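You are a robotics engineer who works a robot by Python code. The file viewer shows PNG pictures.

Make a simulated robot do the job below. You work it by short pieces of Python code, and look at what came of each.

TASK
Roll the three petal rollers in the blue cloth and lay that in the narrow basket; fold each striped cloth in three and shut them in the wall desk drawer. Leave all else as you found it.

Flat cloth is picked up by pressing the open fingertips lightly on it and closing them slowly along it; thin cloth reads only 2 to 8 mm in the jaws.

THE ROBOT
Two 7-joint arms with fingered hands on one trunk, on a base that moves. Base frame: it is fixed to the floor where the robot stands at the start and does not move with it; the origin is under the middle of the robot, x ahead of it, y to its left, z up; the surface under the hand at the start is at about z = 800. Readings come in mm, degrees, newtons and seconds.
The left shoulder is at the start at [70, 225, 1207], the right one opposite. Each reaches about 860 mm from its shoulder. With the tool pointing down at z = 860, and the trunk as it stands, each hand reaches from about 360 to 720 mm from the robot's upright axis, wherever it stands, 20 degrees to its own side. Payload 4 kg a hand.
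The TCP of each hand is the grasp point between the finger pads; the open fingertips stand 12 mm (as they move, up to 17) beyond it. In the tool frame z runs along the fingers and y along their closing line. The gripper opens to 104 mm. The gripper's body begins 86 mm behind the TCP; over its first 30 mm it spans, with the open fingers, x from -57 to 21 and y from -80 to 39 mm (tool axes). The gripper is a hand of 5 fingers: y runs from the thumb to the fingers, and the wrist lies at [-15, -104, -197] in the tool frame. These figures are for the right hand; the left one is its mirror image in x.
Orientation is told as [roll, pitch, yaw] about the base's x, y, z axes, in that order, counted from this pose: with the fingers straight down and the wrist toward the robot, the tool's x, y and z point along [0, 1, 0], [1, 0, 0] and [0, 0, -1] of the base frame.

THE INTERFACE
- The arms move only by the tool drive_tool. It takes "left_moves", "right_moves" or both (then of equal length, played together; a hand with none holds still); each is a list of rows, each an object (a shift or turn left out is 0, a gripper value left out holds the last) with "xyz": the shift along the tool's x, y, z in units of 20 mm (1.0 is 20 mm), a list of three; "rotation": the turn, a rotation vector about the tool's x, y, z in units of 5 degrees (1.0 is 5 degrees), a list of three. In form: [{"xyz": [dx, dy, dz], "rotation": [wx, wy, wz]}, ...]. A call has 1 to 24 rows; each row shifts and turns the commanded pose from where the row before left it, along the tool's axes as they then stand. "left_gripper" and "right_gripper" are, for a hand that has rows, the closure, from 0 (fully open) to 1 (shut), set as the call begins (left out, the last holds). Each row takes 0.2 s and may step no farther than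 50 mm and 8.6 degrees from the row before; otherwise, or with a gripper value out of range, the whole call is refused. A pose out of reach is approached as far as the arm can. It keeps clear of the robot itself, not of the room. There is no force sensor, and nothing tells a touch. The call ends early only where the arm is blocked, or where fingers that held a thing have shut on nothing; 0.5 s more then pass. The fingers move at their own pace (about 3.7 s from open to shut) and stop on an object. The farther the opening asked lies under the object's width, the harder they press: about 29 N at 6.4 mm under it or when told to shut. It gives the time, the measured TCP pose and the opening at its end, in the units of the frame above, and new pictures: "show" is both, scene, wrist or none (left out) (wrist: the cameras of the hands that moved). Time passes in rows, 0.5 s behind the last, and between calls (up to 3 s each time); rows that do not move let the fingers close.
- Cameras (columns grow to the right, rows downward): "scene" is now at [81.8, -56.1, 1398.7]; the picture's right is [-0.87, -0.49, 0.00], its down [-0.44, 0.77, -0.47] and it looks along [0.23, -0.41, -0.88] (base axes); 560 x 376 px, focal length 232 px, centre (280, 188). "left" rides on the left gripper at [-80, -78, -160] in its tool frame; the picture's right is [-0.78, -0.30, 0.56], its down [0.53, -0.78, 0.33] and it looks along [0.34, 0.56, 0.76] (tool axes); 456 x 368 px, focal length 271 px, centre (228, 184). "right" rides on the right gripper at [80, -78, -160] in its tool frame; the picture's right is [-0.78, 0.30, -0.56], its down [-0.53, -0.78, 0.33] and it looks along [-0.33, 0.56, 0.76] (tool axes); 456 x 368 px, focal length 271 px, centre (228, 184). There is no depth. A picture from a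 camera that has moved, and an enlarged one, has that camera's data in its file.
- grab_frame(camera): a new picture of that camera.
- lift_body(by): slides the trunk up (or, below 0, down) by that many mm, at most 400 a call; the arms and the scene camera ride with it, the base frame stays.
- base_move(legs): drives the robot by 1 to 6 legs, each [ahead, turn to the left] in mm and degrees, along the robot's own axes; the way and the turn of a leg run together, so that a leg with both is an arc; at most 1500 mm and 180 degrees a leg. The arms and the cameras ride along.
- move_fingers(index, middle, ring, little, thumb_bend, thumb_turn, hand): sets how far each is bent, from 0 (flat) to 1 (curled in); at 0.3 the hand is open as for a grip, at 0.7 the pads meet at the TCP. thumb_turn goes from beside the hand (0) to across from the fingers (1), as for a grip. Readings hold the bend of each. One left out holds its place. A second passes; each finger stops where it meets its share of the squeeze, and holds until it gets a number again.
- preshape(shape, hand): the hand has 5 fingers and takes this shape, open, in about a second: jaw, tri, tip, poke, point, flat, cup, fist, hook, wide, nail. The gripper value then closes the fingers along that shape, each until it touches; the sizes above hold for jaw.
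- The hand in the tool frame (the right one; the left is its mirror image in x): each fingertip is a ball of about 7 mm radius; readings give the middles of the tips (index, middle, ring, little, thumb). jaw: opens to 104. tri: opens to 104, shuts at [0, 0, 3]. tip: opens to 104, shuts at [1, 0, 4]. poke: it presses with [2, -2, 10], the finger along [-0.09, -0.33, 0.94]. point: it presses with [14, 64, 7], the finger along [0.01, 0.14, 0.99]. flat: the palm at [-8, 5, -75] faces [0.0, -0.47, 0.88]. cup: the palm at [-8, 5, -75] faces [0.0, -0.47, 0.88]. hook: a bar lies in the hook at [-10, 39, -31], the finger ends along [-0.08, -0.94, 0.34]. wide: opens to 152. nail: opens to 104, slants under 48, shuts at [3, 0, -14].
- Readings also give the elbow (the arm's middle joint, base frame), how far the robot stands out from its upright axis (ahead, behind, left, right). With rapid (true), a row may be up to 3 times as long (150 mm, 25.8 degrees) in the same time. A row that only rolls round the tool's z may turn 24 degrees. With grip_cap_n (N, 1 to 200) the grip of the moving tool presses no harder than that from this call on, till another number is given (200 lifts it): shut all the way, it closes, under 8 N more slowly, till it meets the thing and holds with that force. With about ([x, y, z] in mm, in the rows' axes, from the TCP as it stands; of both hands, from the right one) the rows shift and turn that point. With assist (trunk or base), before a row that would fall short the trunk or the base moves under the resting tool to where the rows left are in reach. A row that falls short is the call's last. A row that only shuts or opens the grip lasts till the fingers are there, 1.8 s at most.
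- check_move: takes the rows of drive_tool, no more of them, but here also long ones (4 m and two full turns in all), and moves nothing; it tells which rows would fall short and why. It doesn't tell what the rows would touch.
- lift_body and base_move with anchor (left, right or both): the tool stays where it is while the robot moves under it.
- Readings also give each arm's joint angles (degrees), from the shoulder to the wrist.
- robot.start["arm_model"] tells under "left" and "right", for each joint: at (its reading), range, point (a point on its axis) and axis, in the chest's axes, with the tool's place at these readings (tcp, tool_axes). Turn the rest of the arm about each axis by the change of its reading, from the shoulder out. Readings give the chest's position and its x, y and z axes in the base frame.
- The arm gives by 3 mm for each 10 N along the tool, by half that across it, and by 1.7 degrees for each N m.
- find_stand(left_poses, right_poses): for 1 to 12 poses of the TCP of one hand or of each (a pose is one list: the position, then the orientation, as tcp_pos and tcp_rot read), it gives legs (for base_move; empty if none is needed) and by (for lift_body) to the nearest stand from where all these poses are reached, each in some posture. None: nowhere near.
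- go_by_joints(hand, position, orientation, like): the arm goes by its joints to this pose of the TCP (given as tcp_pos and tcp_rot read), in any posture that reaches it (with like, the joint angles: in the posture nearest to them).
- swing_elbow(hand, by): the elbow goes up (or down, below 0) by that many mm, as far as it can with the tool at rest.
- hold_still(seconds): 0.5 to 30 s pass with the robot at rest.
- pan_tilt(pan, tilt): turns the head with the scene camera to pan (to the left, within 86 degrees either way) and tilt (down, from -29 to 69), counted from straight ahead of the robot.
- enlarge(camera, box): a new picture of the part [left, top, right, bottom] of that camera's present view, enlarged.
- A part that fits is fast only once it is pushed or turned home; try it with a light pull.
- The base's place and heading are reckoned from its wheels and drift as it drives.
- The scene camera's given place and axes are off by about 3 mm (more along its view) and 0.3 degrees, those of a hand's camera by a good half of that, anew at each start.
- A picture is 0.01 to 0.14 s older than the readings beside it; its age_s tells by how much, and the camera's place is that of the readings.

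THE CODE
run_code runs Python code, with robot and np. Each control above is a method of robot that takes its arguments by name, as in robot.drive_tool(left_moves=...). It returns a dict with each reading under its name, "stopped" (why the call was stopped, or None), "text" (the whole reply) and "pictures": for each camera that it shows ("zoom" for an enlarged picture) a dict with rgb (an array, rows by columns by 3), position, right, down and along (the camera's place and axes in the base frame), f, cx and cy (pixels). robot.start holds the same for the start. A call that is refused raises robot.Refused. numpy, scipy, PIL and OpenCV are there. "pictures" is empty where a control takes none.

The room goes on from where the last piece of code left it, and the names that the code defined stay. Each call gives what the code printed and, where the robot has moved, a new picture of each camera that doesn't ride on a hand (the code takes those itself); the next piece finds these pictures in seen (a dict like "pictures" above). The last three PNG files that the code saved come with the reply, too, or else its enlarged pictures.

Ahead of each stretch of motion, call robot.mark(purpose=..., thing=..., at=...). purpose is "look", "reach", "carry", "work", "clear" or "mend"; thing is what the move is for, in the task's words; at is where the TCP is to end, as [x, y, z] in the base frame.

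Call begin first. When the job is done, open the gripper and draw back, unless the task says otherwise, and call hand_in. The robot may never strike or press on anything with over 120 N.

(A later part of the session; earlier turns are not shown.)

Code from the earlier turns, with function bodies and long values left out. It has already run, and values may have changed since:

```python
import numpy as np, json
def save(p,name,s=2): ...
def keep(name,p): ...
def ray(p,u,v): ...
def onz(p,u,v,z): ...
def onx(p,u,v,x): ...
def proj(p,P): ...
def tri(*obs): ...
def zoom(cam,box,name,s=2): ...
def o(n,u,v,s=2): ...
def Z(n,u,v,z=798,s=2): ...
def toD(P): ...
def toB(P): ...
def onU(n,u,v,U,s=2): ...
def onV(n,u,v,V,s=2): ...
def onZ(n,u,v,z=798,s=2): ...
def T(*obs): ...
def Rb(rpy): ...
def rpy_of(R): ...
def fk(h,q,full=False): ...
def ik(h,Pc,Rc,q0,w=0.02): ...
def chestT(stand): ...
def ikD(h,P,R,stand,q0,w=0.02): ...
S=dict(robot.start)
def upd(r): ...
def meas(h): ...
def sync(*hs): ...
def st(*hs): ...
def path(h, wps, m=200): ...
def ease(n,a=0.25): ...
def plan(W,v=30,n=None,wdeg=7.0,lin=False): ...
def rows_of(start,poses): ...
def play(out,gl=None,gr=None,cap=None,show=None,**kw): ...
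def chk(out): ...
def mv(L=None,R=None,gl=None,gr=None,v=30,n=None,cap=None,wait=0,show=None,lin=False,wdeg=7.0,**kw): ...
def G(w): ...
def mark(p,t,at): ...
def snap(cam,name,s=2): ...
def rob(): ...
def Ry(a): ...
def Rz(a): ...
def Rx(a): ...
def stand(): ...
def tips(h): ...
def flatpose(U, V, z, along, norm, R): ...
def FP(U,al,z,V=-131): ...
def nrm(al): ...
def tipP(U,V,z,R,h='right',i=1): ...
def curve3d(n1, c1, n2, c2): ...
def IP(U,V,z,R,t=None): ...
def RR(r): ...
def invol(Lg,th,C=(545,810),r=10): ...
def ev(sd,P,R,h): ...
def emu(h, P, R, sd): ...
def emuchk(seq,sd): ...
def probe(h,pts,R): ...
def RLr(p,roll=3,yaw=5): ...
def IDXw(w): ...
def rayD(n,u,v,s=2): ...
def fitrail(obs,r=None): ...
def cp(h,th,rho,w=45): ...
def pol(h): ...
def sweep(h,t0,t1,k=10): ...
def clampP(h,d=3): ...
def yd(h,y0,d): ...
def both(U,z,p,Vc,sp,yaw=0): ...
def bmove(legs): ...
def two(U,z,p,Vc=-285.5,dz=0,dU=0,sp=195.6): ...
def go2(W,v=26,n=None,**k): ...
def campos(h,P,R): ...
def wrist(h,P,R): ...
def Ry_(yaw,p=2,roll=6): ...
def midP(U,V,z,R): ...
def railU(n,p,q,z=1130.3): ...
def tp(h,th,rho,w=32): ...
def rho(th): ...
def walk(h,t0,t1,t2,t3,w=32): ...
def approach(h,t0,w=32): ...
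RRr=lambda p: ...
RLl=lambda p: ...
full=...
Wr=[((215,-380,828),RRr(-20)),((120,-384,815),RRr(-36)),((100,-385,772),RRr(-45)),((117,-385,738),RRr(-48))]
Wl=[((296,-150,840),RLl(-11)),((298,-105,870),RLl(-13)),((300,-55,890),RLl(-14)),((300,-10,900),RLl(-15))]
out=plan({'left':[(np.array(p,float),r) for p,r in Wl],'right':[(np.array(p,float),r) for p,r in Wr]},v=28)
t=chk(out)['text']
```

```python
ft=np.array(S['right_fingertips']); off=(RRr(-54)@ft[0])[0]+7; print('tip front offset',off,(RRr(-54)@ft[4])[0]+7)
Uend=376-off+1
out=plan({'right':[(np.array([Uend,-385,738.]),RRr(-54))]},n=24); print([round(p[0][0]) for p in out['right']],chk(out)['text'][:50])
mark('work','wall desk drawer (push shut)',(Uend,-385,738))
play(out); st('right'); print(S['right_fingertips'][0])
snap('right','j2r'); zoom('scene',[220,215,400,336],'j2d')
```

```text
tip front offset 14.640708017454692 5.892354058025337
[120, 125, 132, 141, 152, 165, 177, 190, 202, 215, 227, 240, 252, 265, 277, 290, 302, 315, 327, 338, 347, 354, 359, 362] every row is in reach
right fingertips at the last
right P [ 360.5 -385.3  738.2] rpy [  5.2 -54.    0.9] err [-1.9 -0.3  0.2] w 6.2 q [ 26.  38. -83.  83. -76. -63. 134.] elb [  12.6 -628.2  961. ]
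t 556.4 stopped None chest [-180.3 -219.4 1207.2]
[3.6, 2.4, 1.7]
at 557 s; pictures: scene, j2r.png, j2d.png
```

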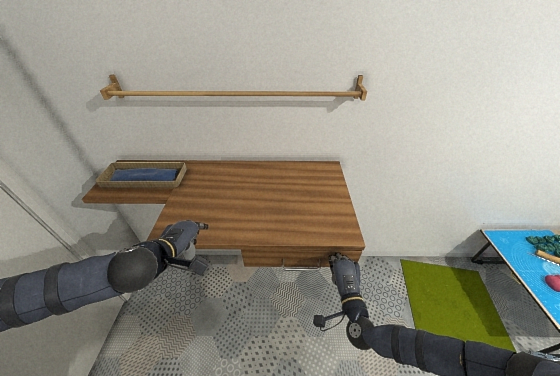

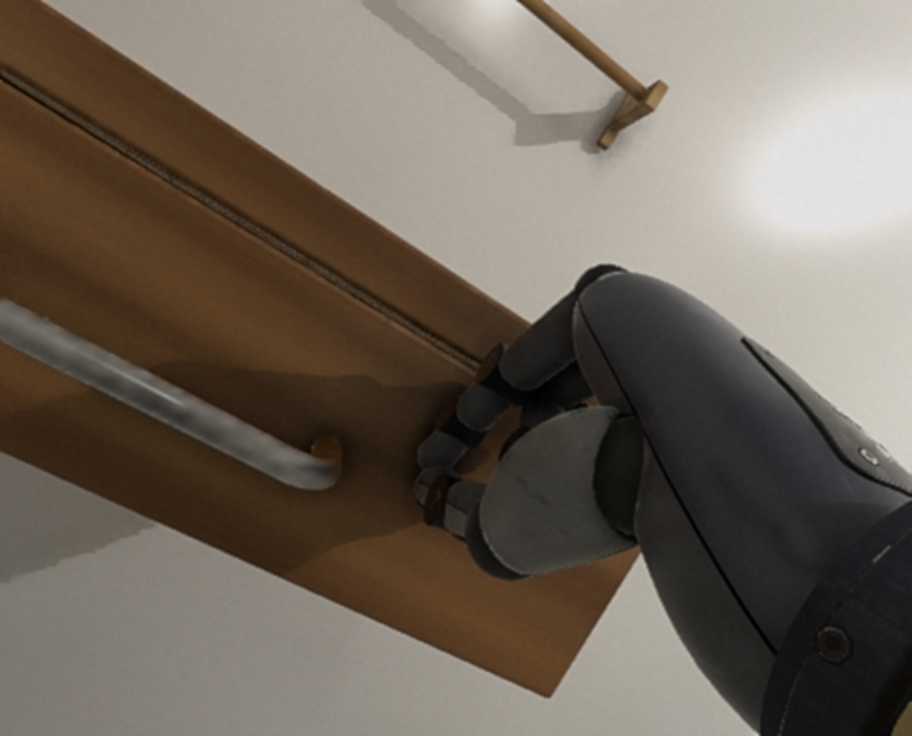

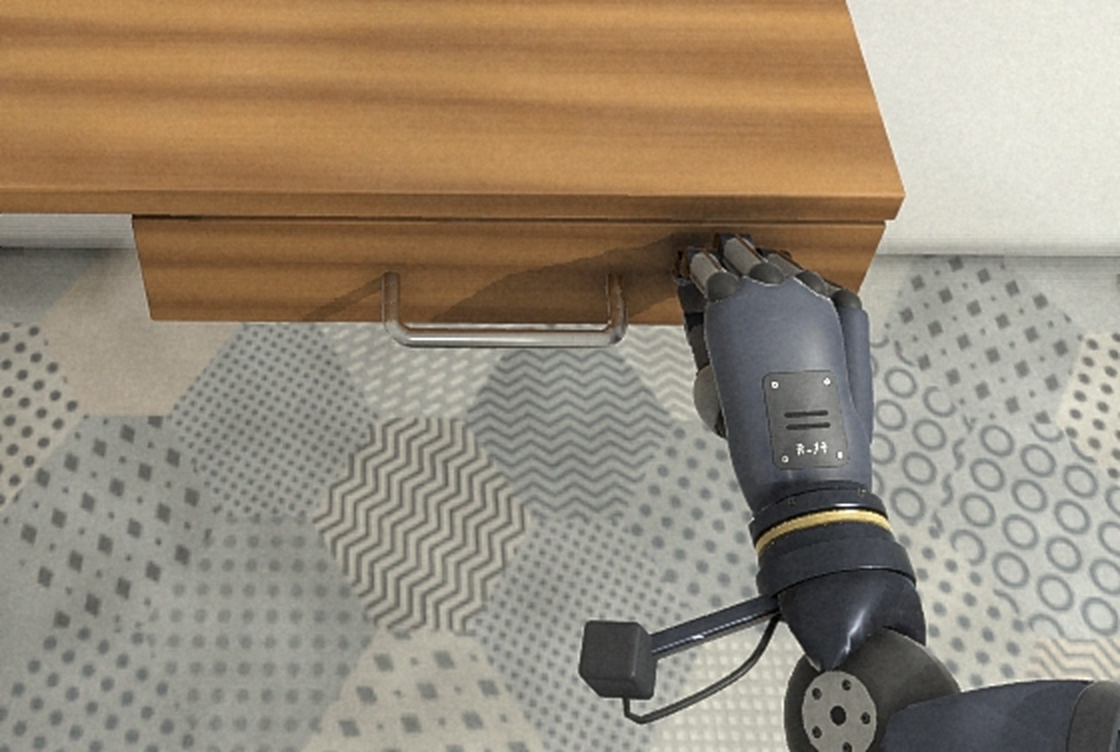

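```python
print('bar',onZ('j2d',505,338,721),'panel top',onZ('j2d',500,221,774),'desk edge',onZ('j2d',500,193,800))
Wr=[((310,-390,745),RRr(-50)),((268,-410,805),RRr(-34)),((280,-430,885),RRr(-18))]
out=plan({'right':[(np.array(p,float),r) for p,r in Wr]},v=26); t=chk(out)['text']; print(len(out['right']),t[:60])
if 'short' not in t:
    mark('clear','wall desk drawer',(280,-430,885))
    out['right']+= [out['right'][-1]]*3
    play(out,gr=0); st()
    snap('scene','k0'); zoom('scene',[220,215,400,336],'k0d')
```

```text
bar [ 338.2 -284.9  721. ] panel top [ 374.5 -281.3  774. ] desk edge [ 374.  -279.7  800. ]
12 every row is in reach
right fingertips at the last pose, as 
left P [299.   -9.9 900.4] rpy [ -3.  -15.   -4.4] err [-1.   0.1  0.4] w 99.1 q [ 49.  65. -76. 132.  12. -61.  78.] elb [   7.1  298.7 1110. ]
right P [ 279.7 -430.   885.7] rpy [  3.3 -18.2   4.1] err [-0.3 -0.   0.7] w 102.1 q [ 42.  68. -77. 134.  -1. -60.  85.] elb [  -8.1 -741.4 1106. ]
t 562.1 stopped None chest [-179.8 -219.3 1207.8]
at 562 s; pictures: scene, k0.png, k0d.png
```

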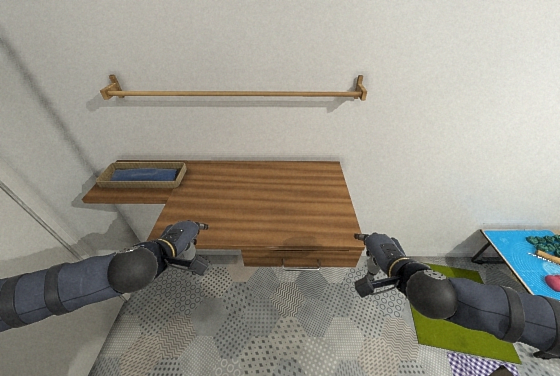

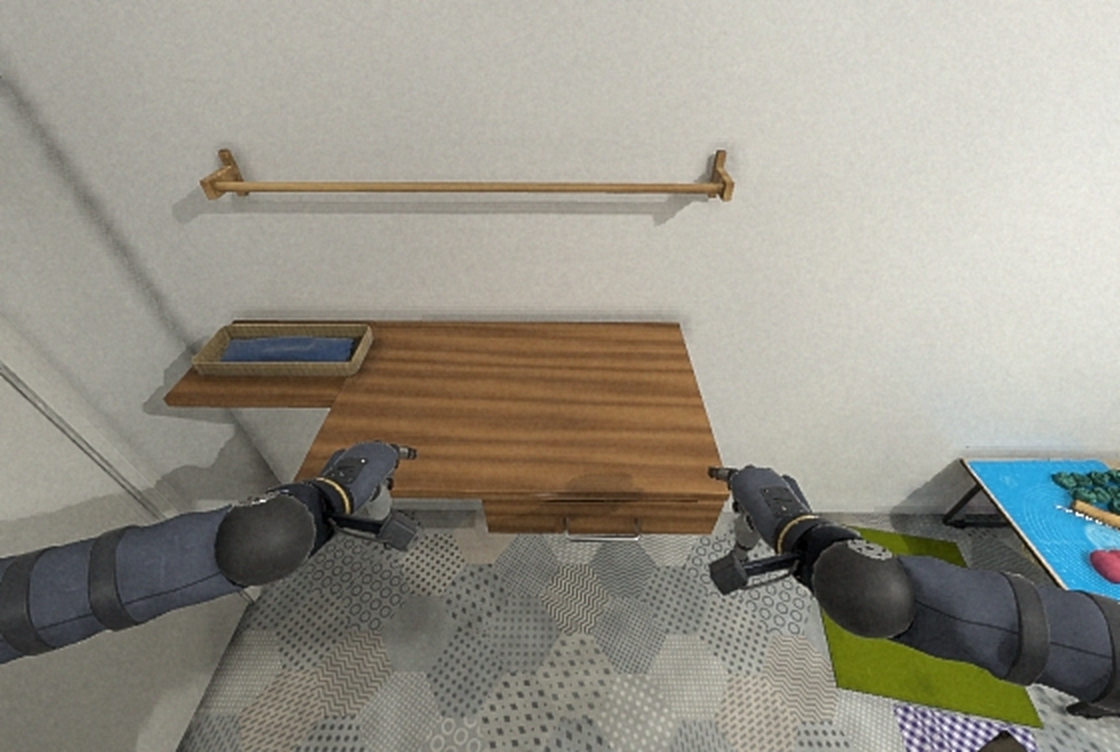

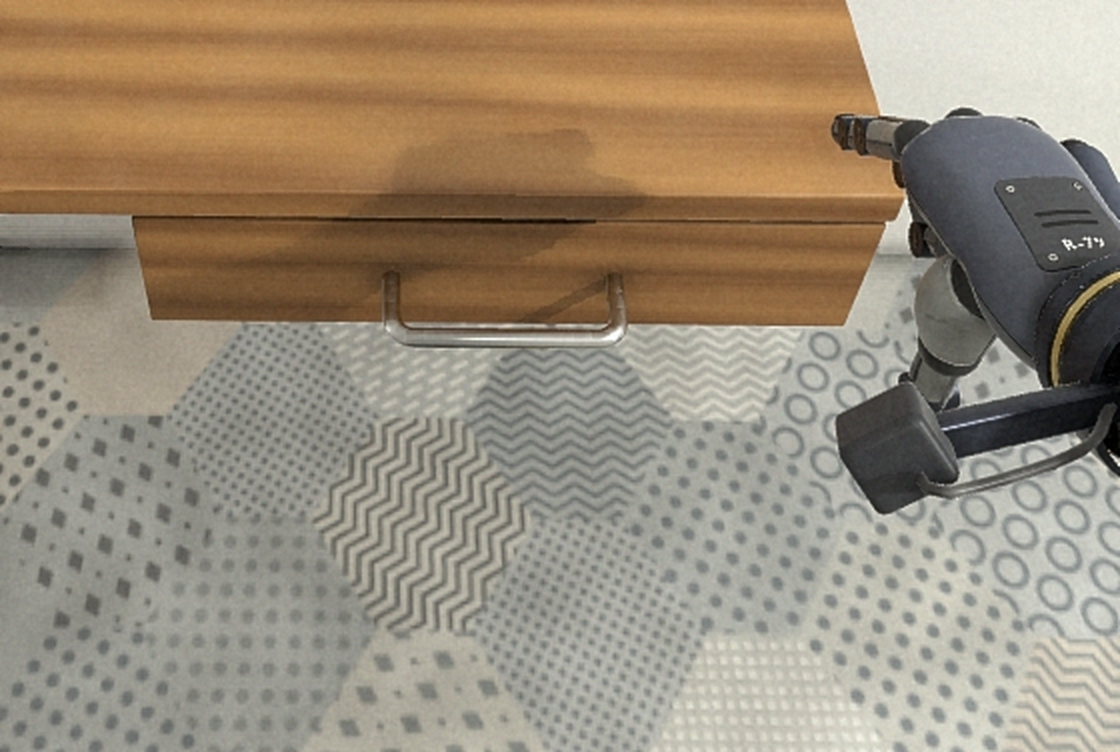

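```python
save(robot.start['pictures']['scene'],'start.png',2)
zoom('scene',[400,215,560,376],'k1'); zoom('scene',[85,140,195,214],'k2')
print('bar',onZ('k0d',505,338,721))
```

```text
bar [ 338.7 -284.8  721. ]
at 562 s; pictures: start.png, k1.png, k2.png
```

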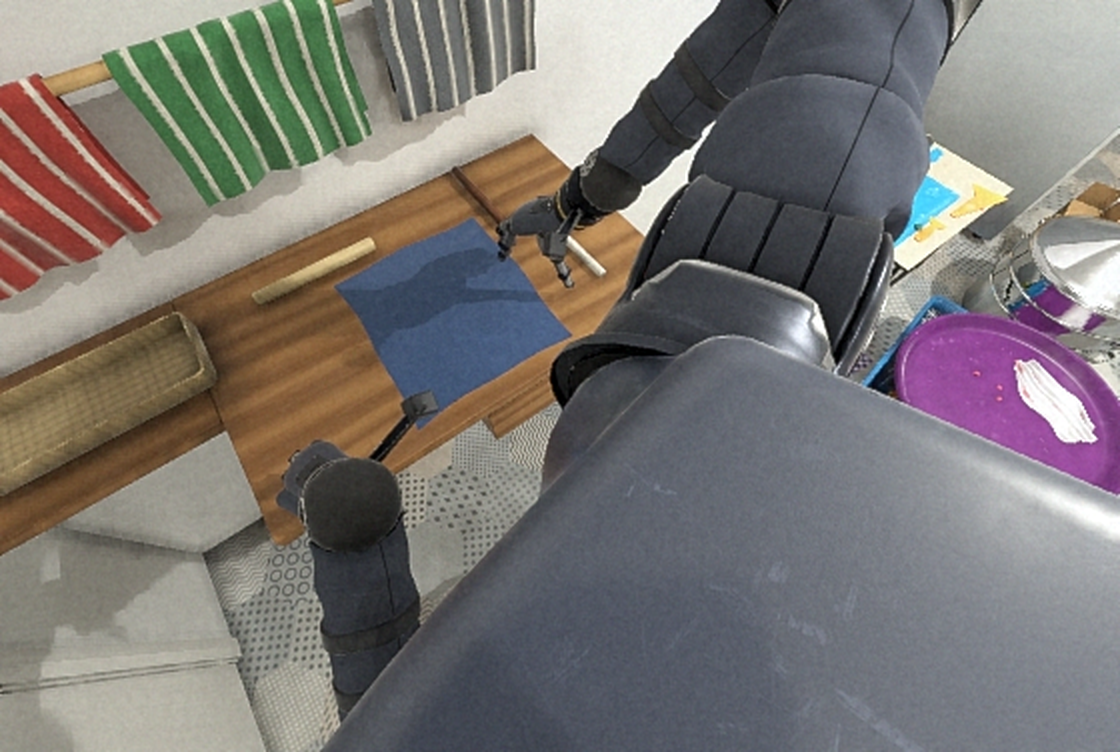

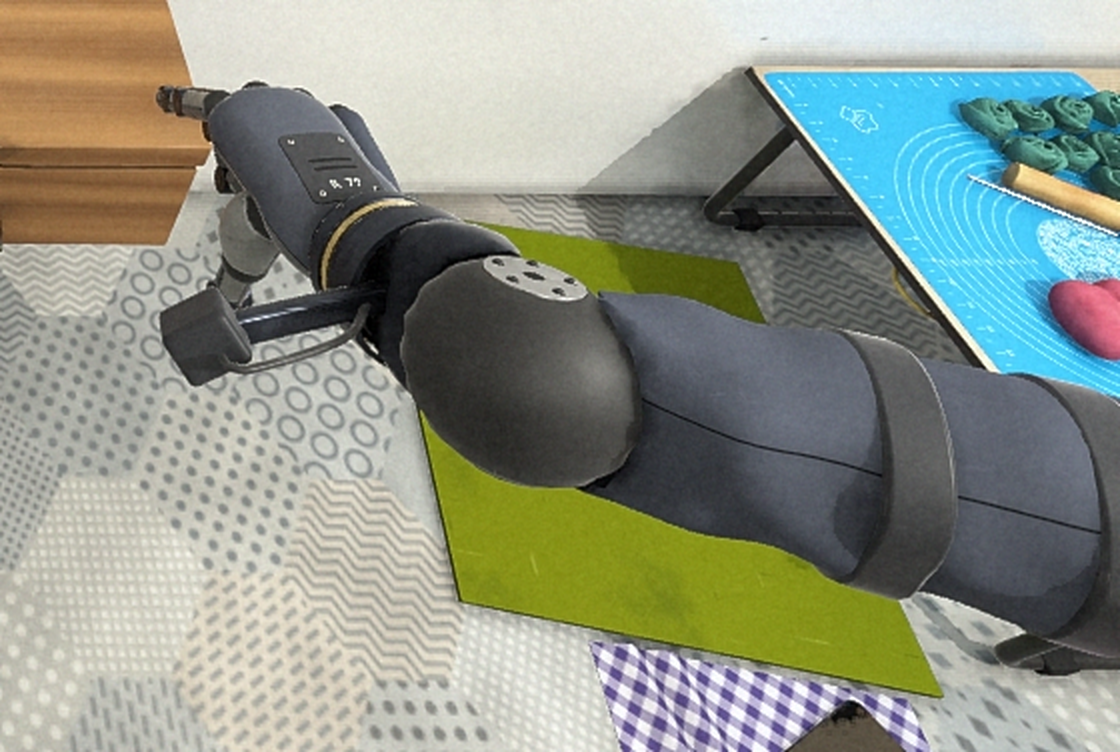

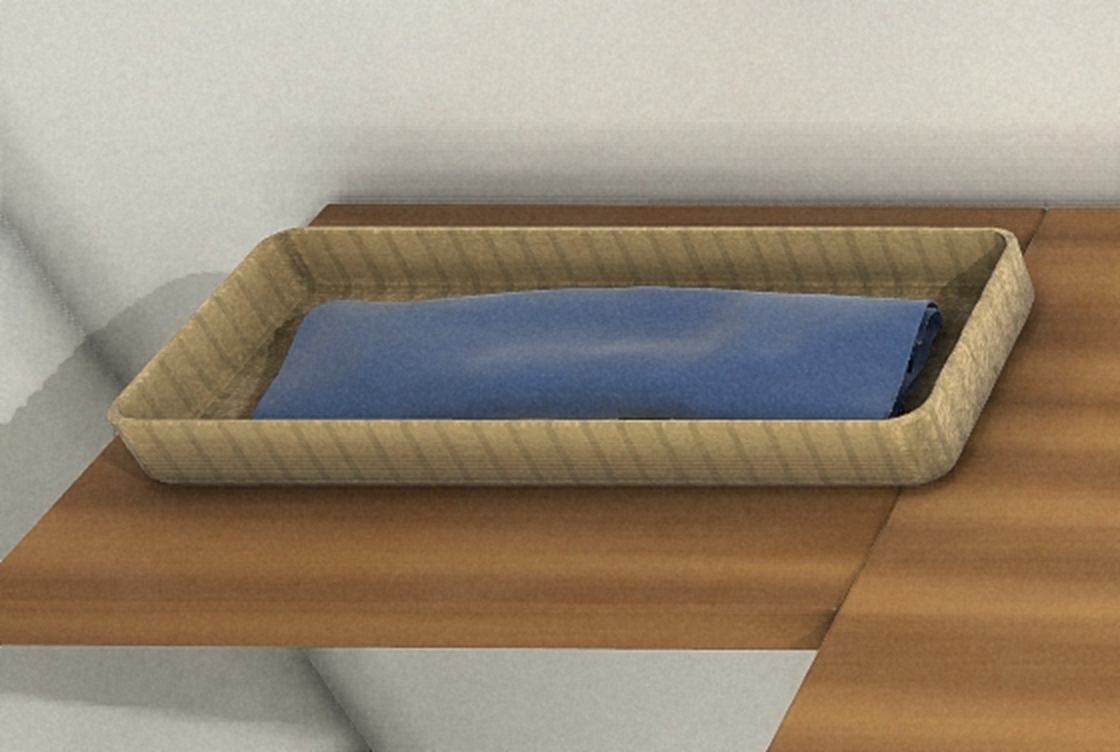

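Request:
hand_in()

```text
Handed in.
```

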